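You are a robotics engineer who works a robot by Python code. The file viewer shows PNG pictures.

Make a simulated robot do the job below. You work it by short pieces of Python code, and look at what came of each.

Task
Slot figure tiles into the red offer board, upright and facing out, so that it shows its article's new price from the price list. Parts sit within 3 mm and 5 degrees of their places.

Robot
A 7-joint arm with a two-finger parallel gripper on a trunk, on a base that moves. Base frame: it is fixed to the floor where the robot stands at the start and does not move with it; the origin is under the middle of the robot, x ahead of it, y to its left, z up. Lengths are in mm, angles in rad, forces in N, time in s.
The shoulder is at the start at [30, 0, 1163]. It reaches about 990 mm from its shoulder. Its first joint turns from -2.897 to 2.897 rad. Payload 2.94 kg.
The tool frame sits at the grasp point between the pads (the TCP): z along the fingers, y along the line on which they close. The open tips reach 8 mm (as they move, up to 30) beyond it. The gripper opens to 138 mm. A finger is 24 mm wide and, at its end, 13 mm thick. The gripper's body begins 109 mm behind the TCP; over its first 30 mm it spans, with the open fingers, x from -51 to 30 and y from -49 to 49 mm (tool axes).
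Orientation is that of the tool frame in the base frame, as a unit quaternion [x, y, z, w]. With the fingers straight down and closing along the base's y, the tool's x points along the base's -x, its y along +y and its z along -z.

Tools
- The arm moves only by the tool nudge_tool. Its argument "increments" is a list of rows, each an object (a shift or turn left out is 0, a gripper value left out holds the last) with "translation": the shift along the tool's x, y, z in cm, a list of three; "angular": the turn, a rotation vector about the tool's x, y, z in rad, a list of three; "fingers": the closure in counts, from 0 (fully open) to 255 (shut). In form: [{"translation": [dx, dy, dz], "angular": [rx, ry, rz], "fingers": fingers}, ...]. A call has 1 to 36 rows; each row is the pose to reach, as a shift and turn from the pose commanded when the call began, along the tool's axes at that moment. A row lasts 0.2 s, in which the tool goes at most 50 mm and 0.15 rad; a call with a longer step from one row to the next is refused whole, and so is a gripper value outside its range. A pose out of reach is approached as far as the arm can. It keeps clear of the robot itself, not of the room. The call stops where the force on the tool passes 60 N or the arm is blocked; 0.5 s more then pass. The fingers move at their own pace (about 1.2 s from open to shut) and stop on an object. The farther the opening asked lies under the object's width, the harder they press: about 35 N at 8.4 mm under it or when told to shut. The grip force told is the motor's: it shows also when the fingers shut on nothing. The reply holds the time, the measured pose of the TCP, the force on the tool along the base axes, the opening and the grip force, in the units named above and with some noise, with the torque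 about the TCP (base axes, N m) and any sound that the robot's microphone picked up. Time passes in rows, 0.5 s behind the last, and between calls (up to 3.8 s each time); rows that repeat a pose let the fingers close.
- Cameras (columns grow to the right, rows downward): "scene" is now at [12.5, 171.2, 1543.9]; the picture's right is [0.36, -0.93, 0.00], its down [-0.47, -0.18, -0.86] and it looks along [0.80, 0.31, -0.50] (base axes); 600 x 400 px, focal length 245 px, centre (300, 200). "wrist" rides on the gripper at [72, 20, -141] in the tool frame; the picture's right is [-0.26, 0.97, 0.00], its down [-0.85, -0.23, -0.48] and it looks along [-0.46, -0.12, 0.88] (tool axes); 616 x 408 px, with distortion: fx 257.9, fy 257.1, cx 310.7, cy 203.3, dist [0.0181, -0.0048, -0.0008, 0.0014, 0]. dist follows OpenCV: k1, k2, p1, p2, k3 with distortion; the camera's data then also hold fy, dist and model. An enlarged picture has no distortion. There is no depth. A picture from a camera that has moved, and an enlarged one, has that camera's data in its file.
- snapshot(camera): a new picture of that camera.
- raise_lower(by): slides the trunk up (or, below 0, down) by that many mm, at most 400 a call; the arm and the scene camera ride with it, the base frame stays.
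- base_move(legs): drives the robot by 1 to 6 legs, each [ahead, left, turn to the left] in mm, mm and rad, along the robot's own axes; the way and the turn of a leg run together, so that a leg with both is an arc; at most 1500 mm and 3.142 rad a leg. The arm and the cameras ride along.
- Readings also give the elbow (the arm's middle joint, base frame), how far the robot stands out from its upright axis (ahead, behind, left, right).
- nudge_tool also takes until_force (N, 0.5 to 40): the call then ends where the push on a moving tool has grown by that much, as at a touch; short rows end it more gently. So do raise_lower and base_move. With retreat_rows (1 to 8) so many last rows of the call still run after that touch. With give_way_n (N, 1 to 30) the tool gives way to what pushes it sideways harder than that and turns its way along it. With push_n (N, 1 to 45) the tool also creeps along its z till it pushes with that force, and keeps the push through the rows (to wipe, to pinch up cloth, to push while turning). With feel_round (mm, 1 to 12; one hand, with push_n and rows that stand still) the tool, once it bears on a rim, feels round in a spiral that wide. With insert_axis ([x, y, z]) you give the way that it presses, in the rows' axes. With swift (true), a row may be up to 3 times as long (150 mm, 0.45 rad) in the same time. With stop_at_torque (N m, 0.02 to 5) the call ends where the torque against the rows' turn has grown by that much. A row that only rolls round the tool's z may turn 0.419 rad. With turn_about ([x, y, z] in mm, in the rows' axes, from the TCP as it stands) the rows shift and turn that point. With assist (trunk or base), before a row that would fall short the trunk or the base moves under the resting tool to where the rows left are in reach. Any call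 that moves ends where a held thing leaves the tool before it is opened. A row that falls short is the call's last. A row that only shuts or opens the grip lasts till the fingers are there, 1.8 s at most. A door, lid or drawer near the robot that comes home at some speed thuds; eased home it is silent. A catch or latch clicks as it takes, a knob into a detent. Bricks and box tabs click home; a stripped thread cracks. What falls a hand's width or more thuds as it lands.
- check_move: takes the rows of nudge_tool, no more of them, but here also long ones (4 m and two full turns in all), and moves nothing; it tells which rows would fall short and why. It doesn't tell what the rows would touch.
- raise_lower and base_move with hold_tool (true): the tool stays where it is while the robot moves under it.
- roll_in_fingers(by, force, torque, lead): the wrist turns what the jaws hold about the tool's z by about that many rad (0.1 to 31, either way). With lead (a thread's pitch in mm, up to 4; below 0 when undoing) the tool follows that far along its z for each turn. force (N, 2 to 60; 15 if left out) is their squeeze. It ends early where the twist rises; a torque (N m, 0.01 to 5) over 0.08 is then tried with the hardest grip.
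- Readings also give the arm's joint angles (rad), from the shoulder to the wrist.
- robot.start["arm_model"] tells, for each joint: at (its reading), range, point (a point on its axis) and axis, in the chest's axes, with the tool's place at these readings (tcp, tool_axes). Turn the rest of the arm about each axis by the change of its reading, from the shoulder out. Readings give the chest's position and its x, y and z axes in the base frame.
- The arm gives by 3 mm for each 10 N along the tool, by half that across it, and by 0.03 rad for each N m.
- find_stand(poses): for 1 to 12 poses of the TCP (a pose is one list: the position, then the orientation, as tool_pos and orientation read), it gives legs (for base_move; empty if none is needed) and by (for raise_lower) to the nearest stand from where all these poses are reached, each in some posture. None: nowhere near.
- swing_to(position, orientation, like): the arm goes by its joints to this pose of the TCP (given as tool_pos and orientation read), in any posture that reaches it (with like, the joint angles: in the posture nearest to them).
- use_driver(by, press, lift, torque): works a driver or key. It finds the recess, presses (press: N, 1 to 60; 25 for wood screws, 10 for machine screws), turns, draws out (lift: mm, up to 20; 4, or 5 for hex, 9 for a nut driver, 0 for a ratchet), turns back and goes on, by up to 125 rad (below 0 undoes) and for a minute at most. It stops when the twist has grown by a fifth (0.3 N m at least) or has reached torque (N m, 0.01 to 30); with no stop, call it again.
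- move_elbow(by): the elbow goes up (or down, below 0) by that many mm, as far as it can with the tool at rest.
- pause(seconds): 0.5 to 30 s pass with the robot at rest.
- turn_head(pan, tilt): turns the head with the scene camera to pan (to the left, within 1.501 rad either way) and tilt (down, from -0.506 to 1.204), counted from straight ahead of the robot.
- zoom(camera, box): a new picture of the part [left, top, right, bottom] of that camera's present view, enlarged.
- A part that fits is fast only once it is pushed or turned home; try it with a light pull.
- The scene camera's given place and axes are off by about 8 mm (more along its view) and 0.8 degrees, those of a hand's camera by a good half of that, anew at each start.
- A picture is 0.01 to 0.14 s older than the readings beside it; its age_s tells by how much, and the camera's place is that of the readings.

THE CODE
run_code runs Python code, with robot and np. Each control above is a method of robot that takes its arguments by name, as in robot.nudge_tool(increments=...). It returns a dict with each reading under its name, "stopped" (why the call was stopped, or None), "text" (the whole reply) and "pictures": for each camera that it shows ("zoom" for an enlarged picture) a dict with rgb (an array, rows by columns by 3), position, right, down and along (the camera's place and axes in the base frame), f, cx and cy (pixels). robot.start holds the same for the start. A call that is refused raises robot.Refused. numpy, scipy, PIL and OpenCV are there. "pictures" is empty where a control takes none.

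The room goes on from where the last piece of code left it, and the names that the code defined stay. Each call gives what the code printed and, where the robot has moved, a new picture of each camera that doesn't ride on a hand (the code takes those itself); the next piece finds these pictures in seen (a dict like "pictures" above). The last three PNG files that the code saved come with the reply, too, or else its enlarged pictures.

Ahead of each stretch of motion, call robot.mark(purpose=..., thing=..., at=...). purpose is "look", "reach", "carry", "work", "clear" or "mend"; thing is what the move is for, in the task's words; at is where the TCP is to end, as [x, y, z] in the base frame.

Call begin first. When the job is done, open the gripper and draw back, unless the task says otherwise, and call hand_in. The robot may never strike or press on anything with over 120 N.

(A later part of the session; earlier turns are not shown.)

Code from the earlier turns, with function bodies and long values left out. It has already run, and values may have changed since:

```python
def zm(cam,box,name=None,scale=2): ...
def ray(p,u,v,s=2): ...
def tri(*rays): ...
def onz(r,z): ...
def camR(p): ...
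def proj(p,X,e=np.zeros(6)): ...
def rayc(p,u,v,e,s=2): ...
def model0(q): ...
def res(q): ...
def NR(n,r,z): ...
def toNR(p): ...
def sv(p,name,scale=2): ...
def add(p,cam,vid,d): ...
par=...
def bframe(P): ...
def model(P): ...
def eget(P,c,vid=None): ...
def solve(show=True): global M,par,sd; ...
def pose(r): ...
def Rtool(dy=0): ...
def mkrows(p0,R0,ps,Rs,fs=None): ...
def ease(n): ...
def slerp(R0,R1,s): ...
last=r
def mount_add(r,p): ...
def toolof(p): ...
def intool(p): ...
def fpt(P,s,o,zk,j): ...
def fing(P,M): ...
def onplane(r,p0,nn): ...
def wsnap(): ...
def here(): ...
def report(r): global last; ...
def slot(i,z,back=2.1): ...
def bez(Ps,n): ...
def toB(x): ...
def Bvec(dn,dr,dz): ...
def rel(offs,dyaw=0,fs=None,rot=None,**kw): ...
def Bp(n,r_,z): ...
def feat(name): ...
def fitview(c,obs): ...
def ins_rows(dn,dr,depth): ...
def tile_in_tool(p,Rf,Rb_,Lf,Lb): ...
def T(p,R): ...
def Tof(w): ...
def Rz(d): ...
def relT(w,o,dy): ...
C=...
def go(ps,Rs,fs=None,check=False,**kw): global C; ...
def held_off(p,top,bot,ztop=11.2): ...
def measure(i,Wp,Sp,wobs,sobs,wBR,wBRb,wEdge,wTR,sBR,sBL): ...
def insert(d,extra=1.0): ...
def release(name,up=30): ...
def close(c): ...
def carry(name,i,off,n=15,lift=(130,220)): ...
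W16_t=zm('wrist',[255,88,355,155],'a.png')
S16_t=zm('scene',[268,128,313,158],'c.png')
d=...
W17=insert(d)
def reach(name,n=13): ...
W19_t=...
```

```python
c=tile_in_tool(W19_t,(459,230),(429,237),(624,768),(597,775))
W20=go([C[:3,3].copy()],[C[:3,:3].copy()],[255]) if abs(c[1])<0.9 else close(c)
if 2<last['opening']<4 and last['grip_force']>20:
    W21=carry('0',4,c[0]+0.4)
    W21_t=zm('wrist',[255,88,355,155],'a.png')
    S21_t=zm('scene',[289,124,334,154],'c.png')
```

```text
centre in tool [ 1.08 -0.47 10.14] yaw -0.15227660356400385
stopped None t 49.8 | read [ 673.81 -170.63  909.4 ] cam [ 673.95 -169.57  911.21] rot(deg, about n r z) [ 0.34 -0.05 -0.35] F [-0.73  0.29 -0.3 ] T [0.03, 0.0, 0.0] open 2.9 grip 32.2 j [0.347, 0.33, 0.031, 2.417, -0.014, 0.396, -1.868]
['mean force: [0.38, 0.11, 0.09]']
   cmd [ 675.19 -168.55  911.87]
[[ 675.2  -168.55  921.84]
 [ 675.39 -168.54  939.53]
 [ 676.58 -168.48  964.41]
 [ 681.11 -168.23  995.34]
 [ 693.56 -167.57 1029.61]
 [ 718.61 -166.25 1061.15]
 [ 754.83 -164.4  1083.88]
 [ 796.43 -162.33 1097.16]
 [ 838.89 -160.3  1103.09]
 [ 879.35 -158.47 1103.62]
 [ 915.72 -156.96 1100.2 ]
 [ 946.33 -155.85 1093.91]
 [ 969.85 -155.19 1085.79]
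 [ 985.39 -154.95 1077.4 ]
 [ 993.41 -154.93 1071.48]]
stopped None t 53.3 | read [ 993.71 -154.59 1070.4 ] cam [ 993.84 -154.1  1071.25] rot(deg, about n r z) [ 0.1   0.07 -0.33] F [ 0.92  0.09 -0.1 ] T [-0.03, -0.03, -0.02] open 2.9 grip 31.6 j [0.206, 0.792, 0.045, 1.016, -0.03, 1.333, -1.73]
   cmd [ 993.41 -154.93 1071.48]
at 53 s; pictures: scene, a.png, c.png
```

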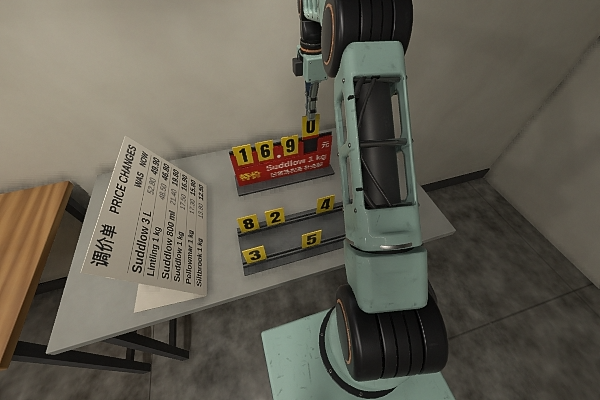

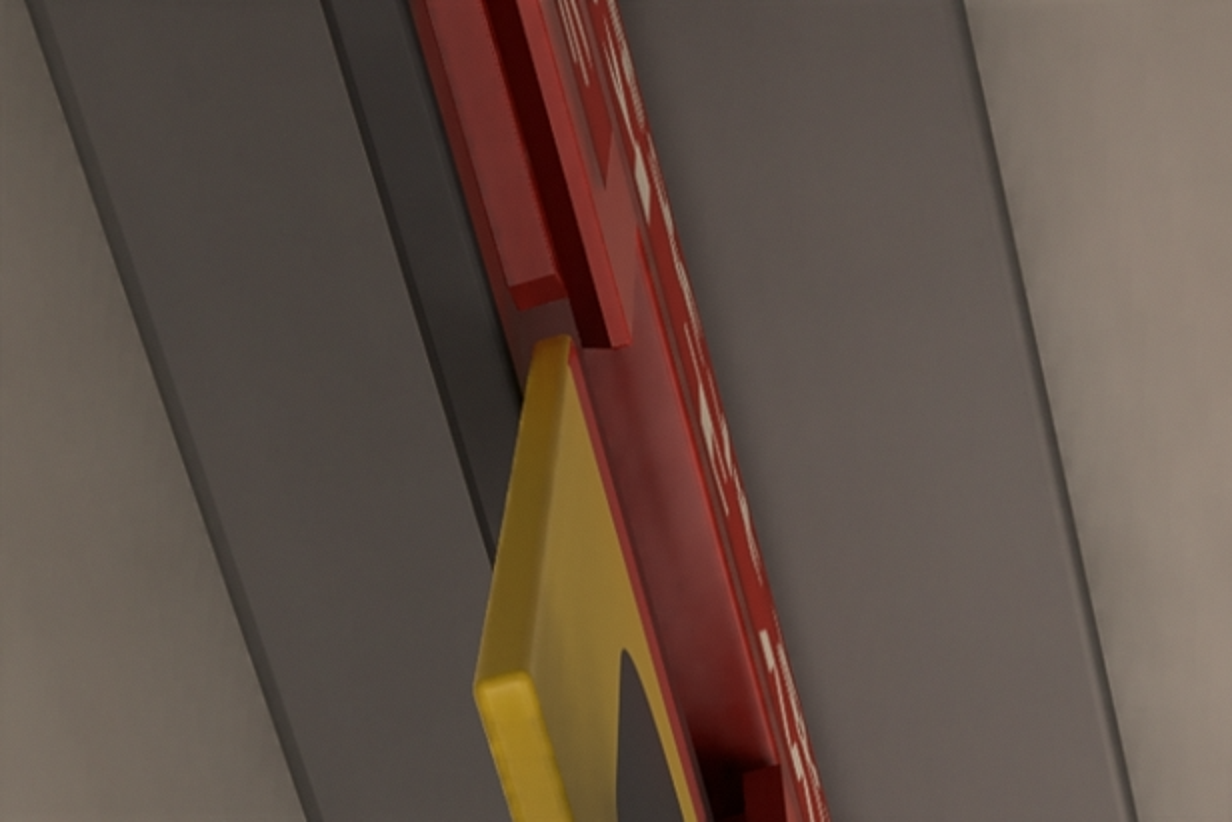

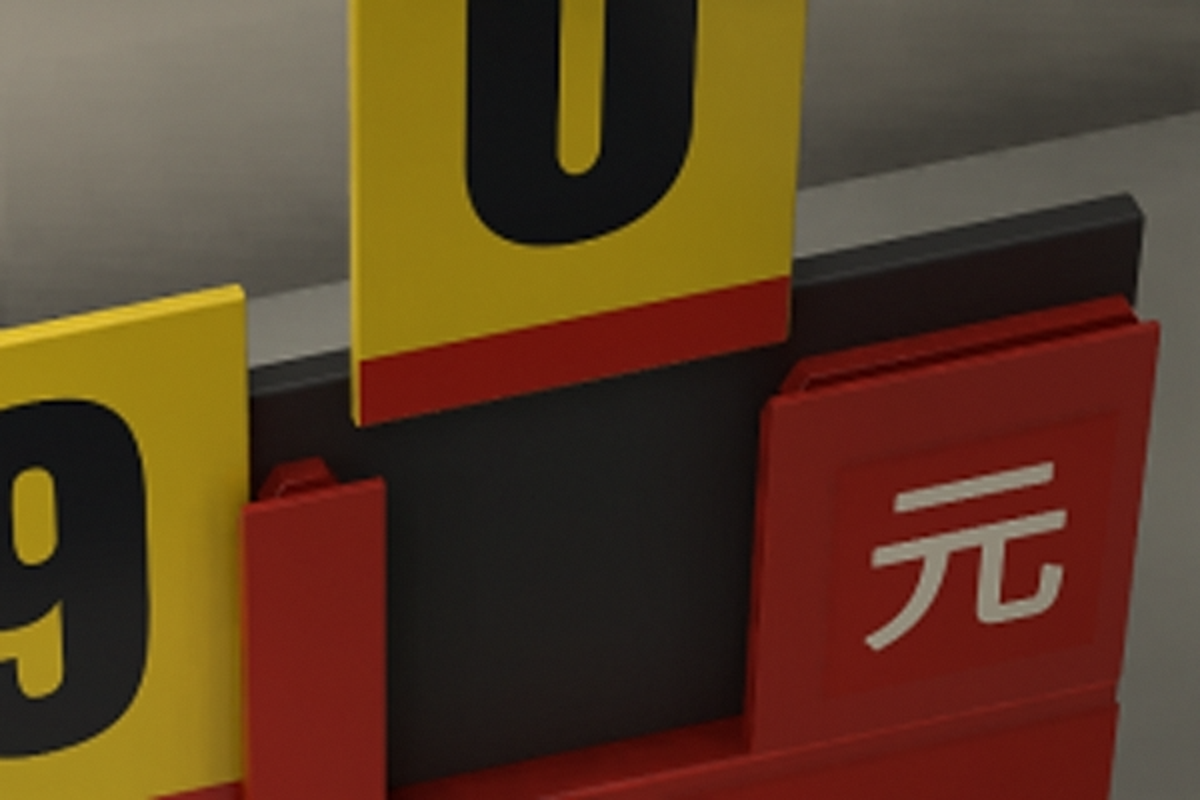

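```python
d=measure(4,W21_t,S21_t,{'sb4R':(509,287),'sf4R':(555,274),'lt4R':(631,342),'lf4L':(779,764)},
 {'lt3R':(244,514),'lt4L':(385,484),'lt4R':(769,407),'lf4R':(751,753),'sb3R':(277,464),'sb4L':(321,455),'sb4R':(800,359)},
 (570,334),(535,342),(707,820),(529,670),(788,339),(359,428))
```

```text
W corr [-0.    0.75  0.42 -0.29  1.73 -0.42] res 1.27
S corr [-0.11 -0.15 -0.17 -0.09 -0.19 -0.48] res 1.7
BR [  5.05 127.85 152.53] 0.1037576627500054 BRb [  7.74 127.89 152.53] edge [  5.    89.47 152.53] BL [  5.16  69.61 151.94] TR [  4.92 127.33 241.03] tool [  6.44  97.73 251.78] cmd [  6.   96.9 252. ]
to go [  0.68  -0.35 -66.01]
at 53 s; pictures: none, as the robot has not moved
```

```python
W22=insert(d);print(toB(toolof(W22)[0]))
W22_t=zm('wrist',[240,60,400,190],'a.png')
S22_t=zm('scene',[265,118,340,168],'c.png')
```

```text
stopped None t 57.0 | read [ 993.95 -156.62 1004.3 ] cam [ 995.04 -155.13 1006.53] rot(deg, about n r z) [ 0.1   0.28 -0.33] F [1.97 0.74 0.3 ] T [0.01, -0.13, 0.02] open 2.9 grip 32.2 j [0.208, 0.838, 0.049, 1.124, -0.035, 1.176, -1.724]
   cmd [ 994.09 -155.28 1004.47]
[  7.63  96.7  187.05]
at 57 s; pictures: scene, a.png, c.png
```

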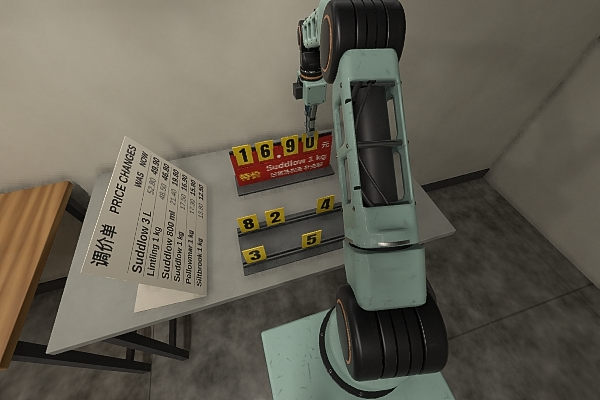

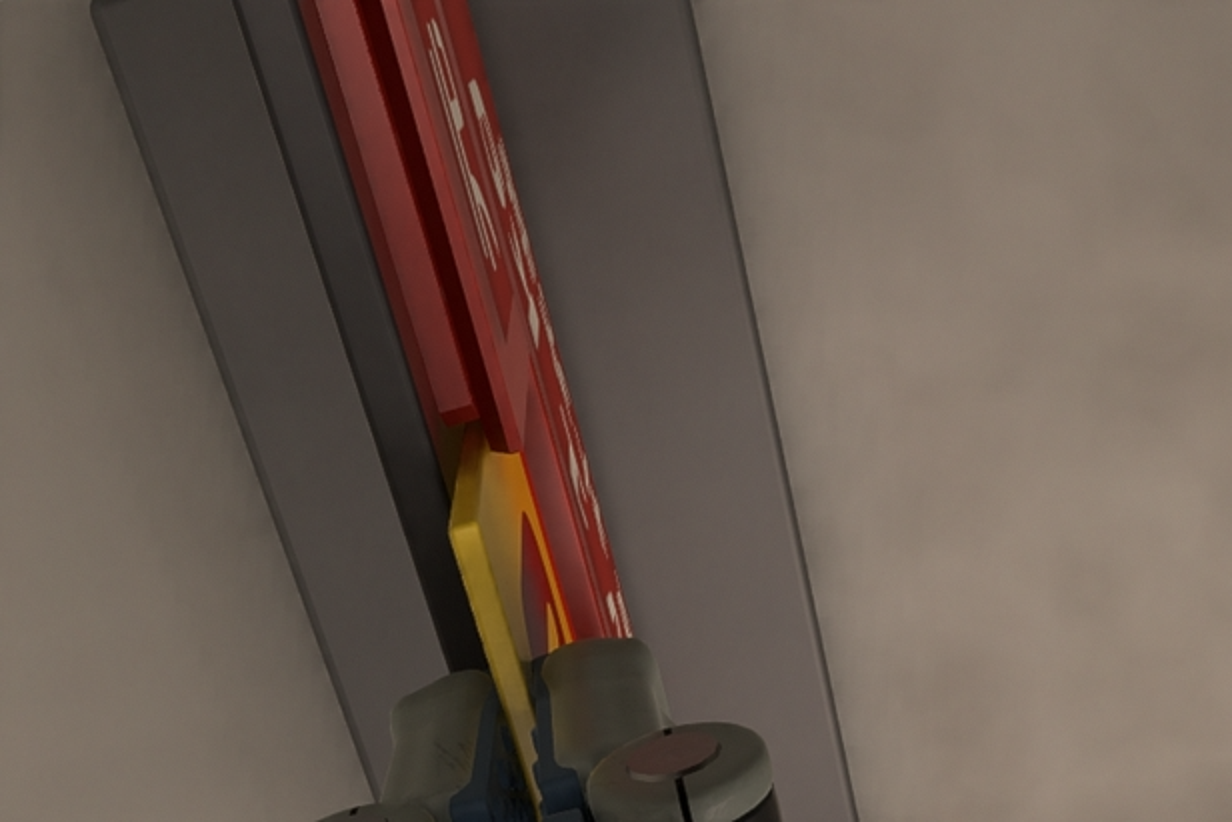

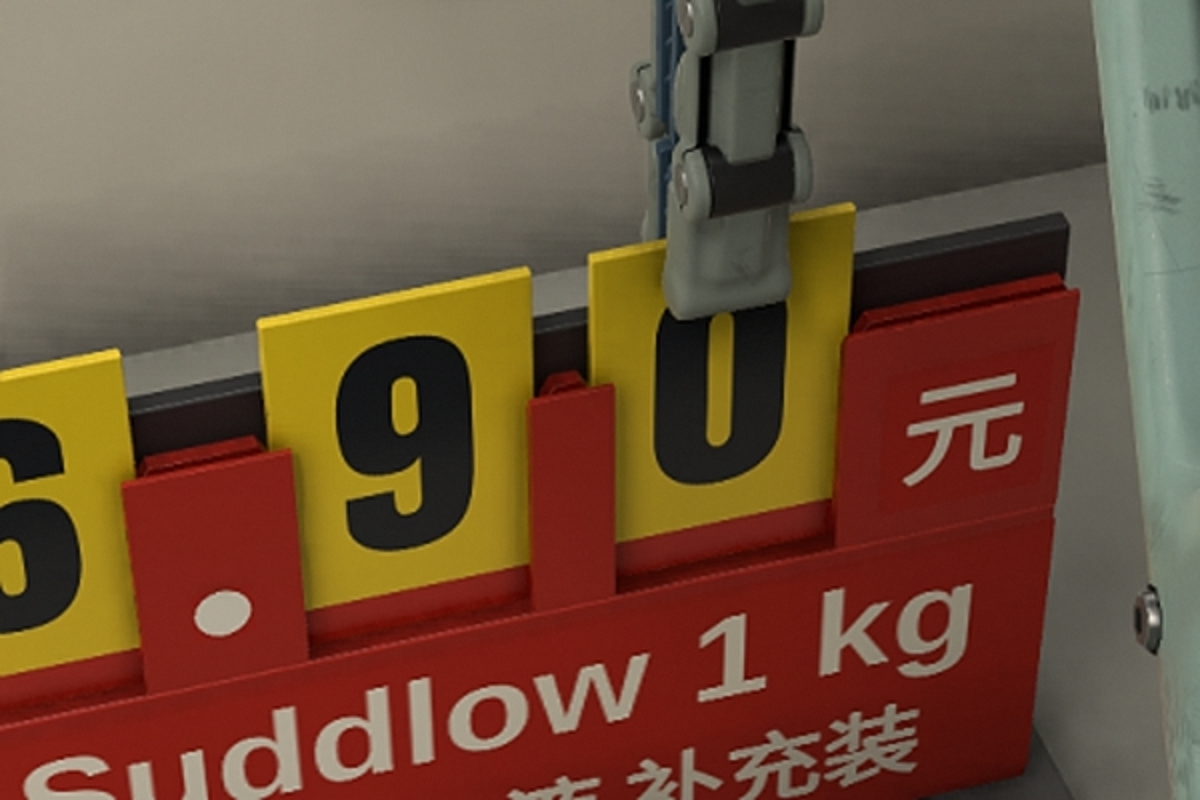

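```python
p0=C[:3,3]+Bvec(0.3,0,-1.5);R0=C[:3,:3].copy();pe=p0+NR(-170,20,170)
ps=[p0,p0]+bez([p0,p0+[0,0,90],p0+NR(-40,0,150),pe],9)
fs=[None,200,200,200,150,100,50,0,0,0,0]
robot.mark(purpose='clear',thing='figure tile 0',at=[float(x) for x in pe])
W23=go(ps,[R0]*len(ps),fs,check=True)
S23=zm('scene',[222,120,342,200],'a.png')
S23r=zm('scene',[225,175,395,288],'b.png')
sv(W23,'c.png')
```

```text
stopped None t 60.0 | read [ 820.   -137.75 1172.3 ] cam [ 821.01 -135.23 1173.29] rot(deg, about n r z) [ 0.23  0.27 -0.31] F [ 0.15 -0.48 -0.2 ] T [0.03, 0.02, 0.02] open 138.1 grip 0.0 j [0.333, 0.236, 0.051, 1.607, -0.007, 1.299, -1.845]
   cmd [ 824.39 -135.28 1172.97]
at 60 s; pictures: scene, a.png, b.png, c.png
```

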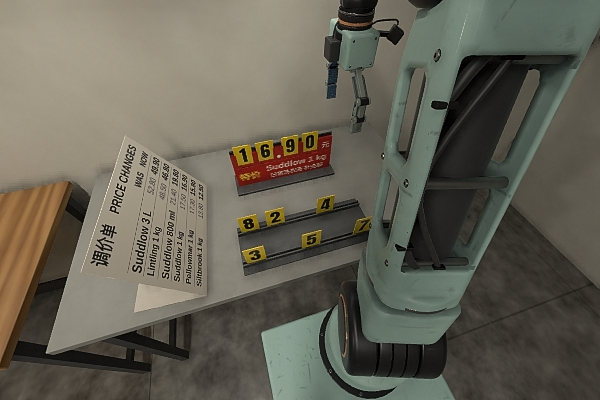

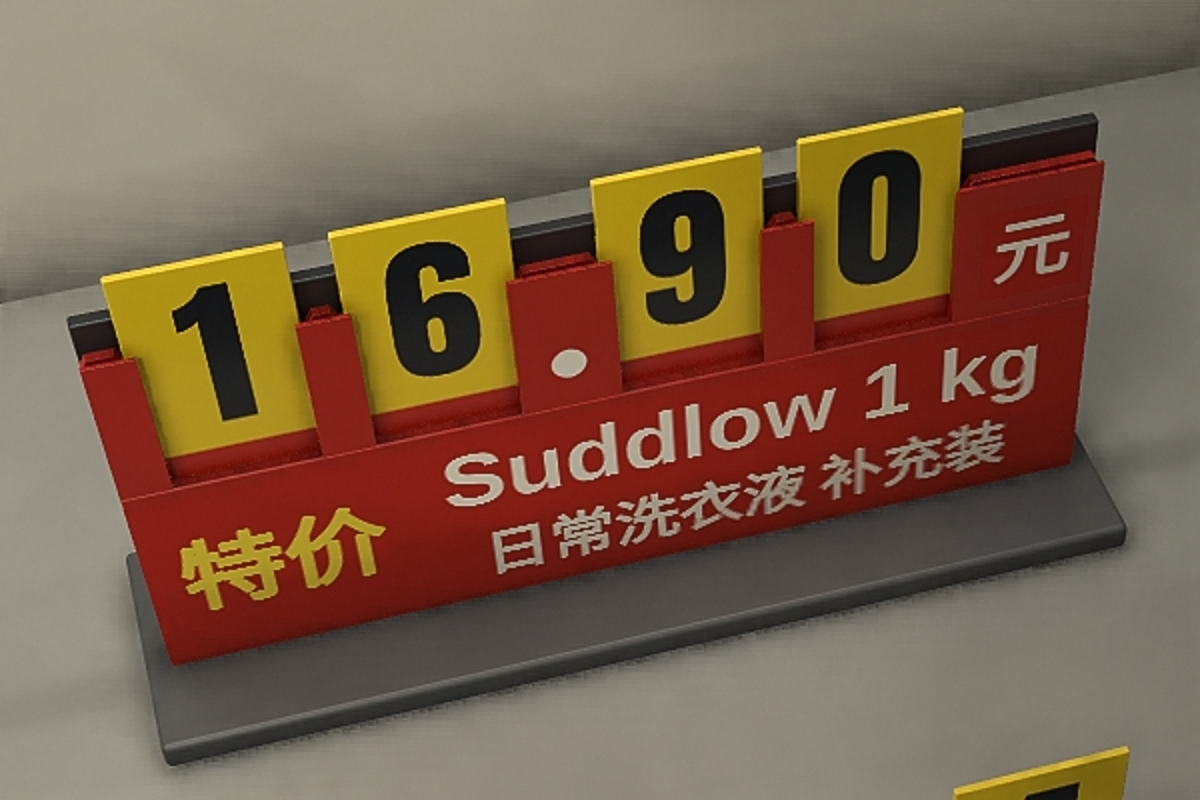

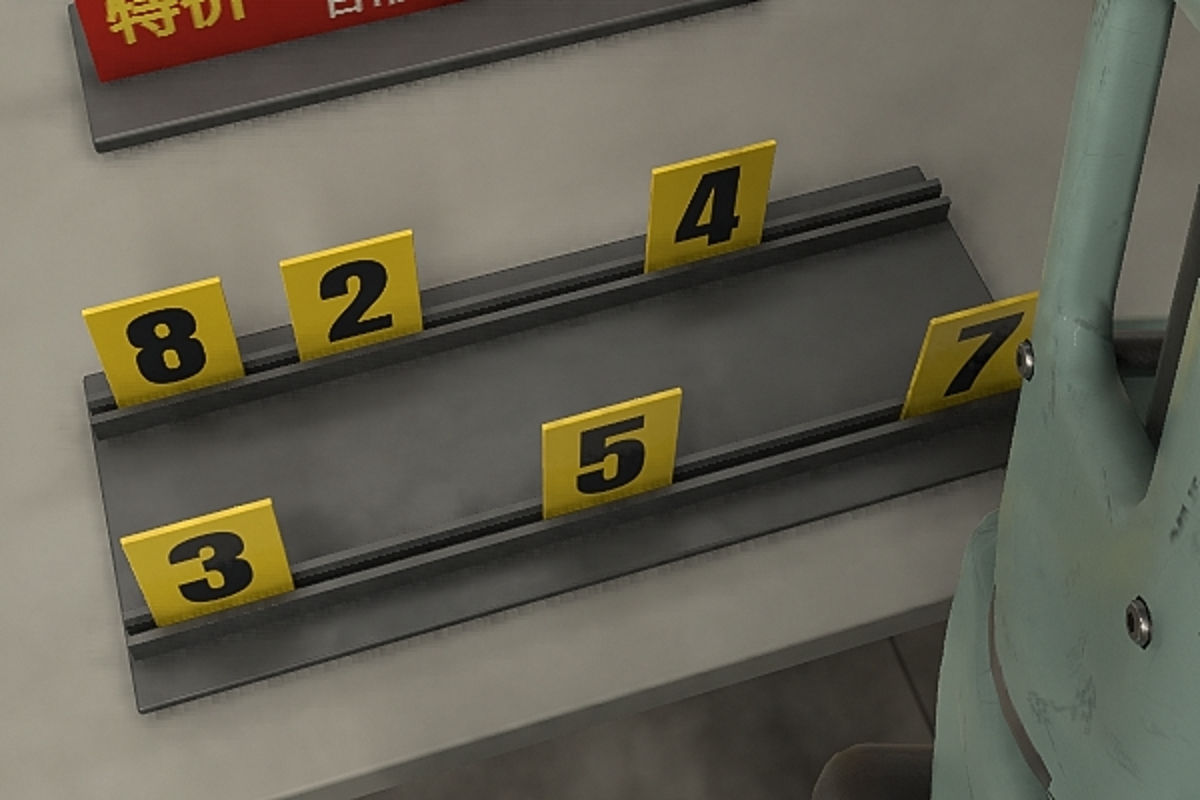

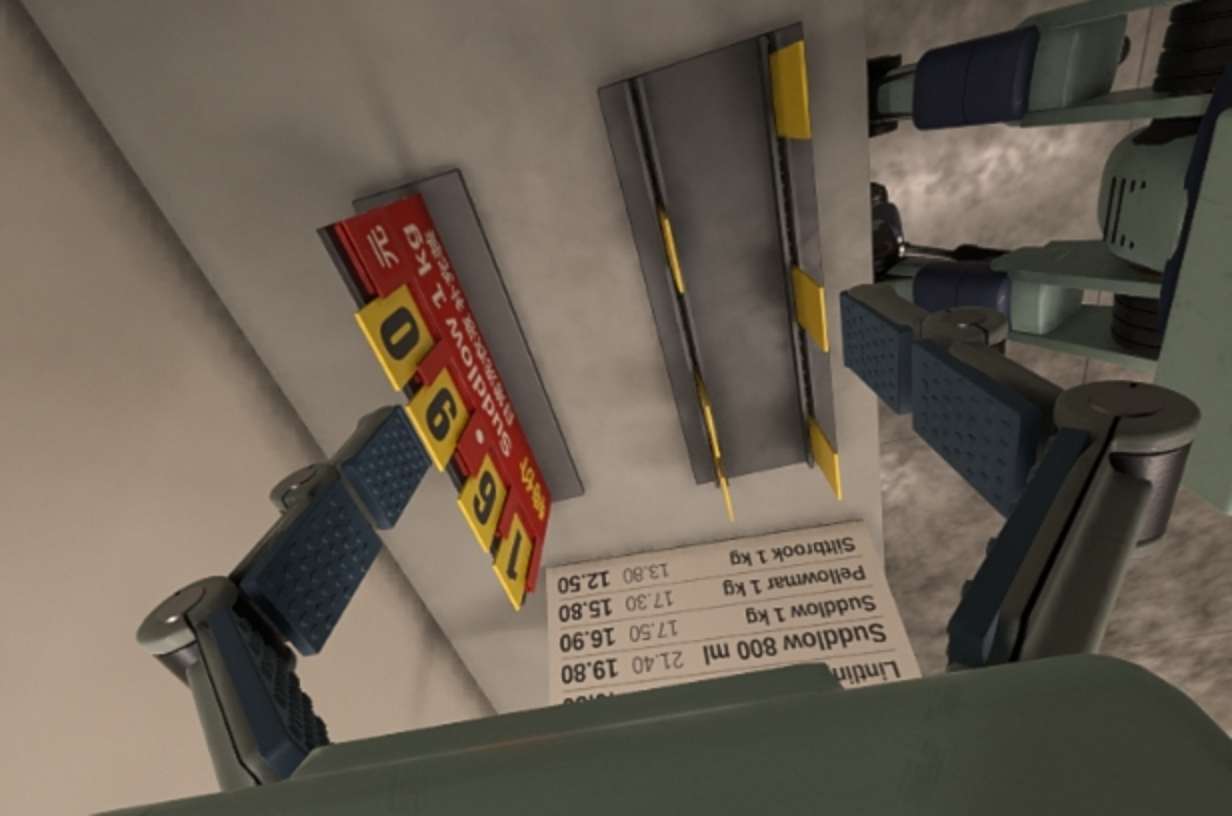

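```python
eS=fitview('S',[(S23,M[k],*uv) for k,uv in dict(T0=(80,368),T1=(136,358),T2=(295,326),T3=(351,315),T4=(506,283),T5=(612,262),T6=(759,232),T7=(814,221),T8=(955,192),T9=(1105,162),Bbl=(173,665),Bbr=(1072,463),dot=(569,363.5)).items()])
for i,(a,b) in enumerate([((102,282),(283,247)),((329,238),(504,203)),((591,186),(762,152)),((798,144),(963,112))],1):
    A,B_=[toB(onplane(rayc(S23,*uv,eS),Bp(5.7,0,0),Bvec(1,0,0))) for uv in(a,b)]
    print(i,'sideways',round((A[1]+B_[1])/2-par[f's{i}'],1),'over ledge',round((A[2]+B_[2])/2-88.5-par['h1'],1),'tilt deg',round(np.degrees(np.arctan2(B_[2]-A[2],B_[1]-A[1])),1))
```

```text
S corr [ 0.1   0.08 -0.33  0.1   0.01 -0.45] res 1.69
1 sideways -1.0 over ledge 0.1 tilt deg -0.2
2 sideways 0.7 over ledge 0.0 tilt deg 0.2
3 sideways -0.8 over ledge 0.2 tilt deg 0.1
4 sideways -1.1 over ledge 0.5 tilt deg -0.2
at 60 s; pictures: none, as the robot has not moved
```

Request:
hand_in()

```text
Handed in.
```

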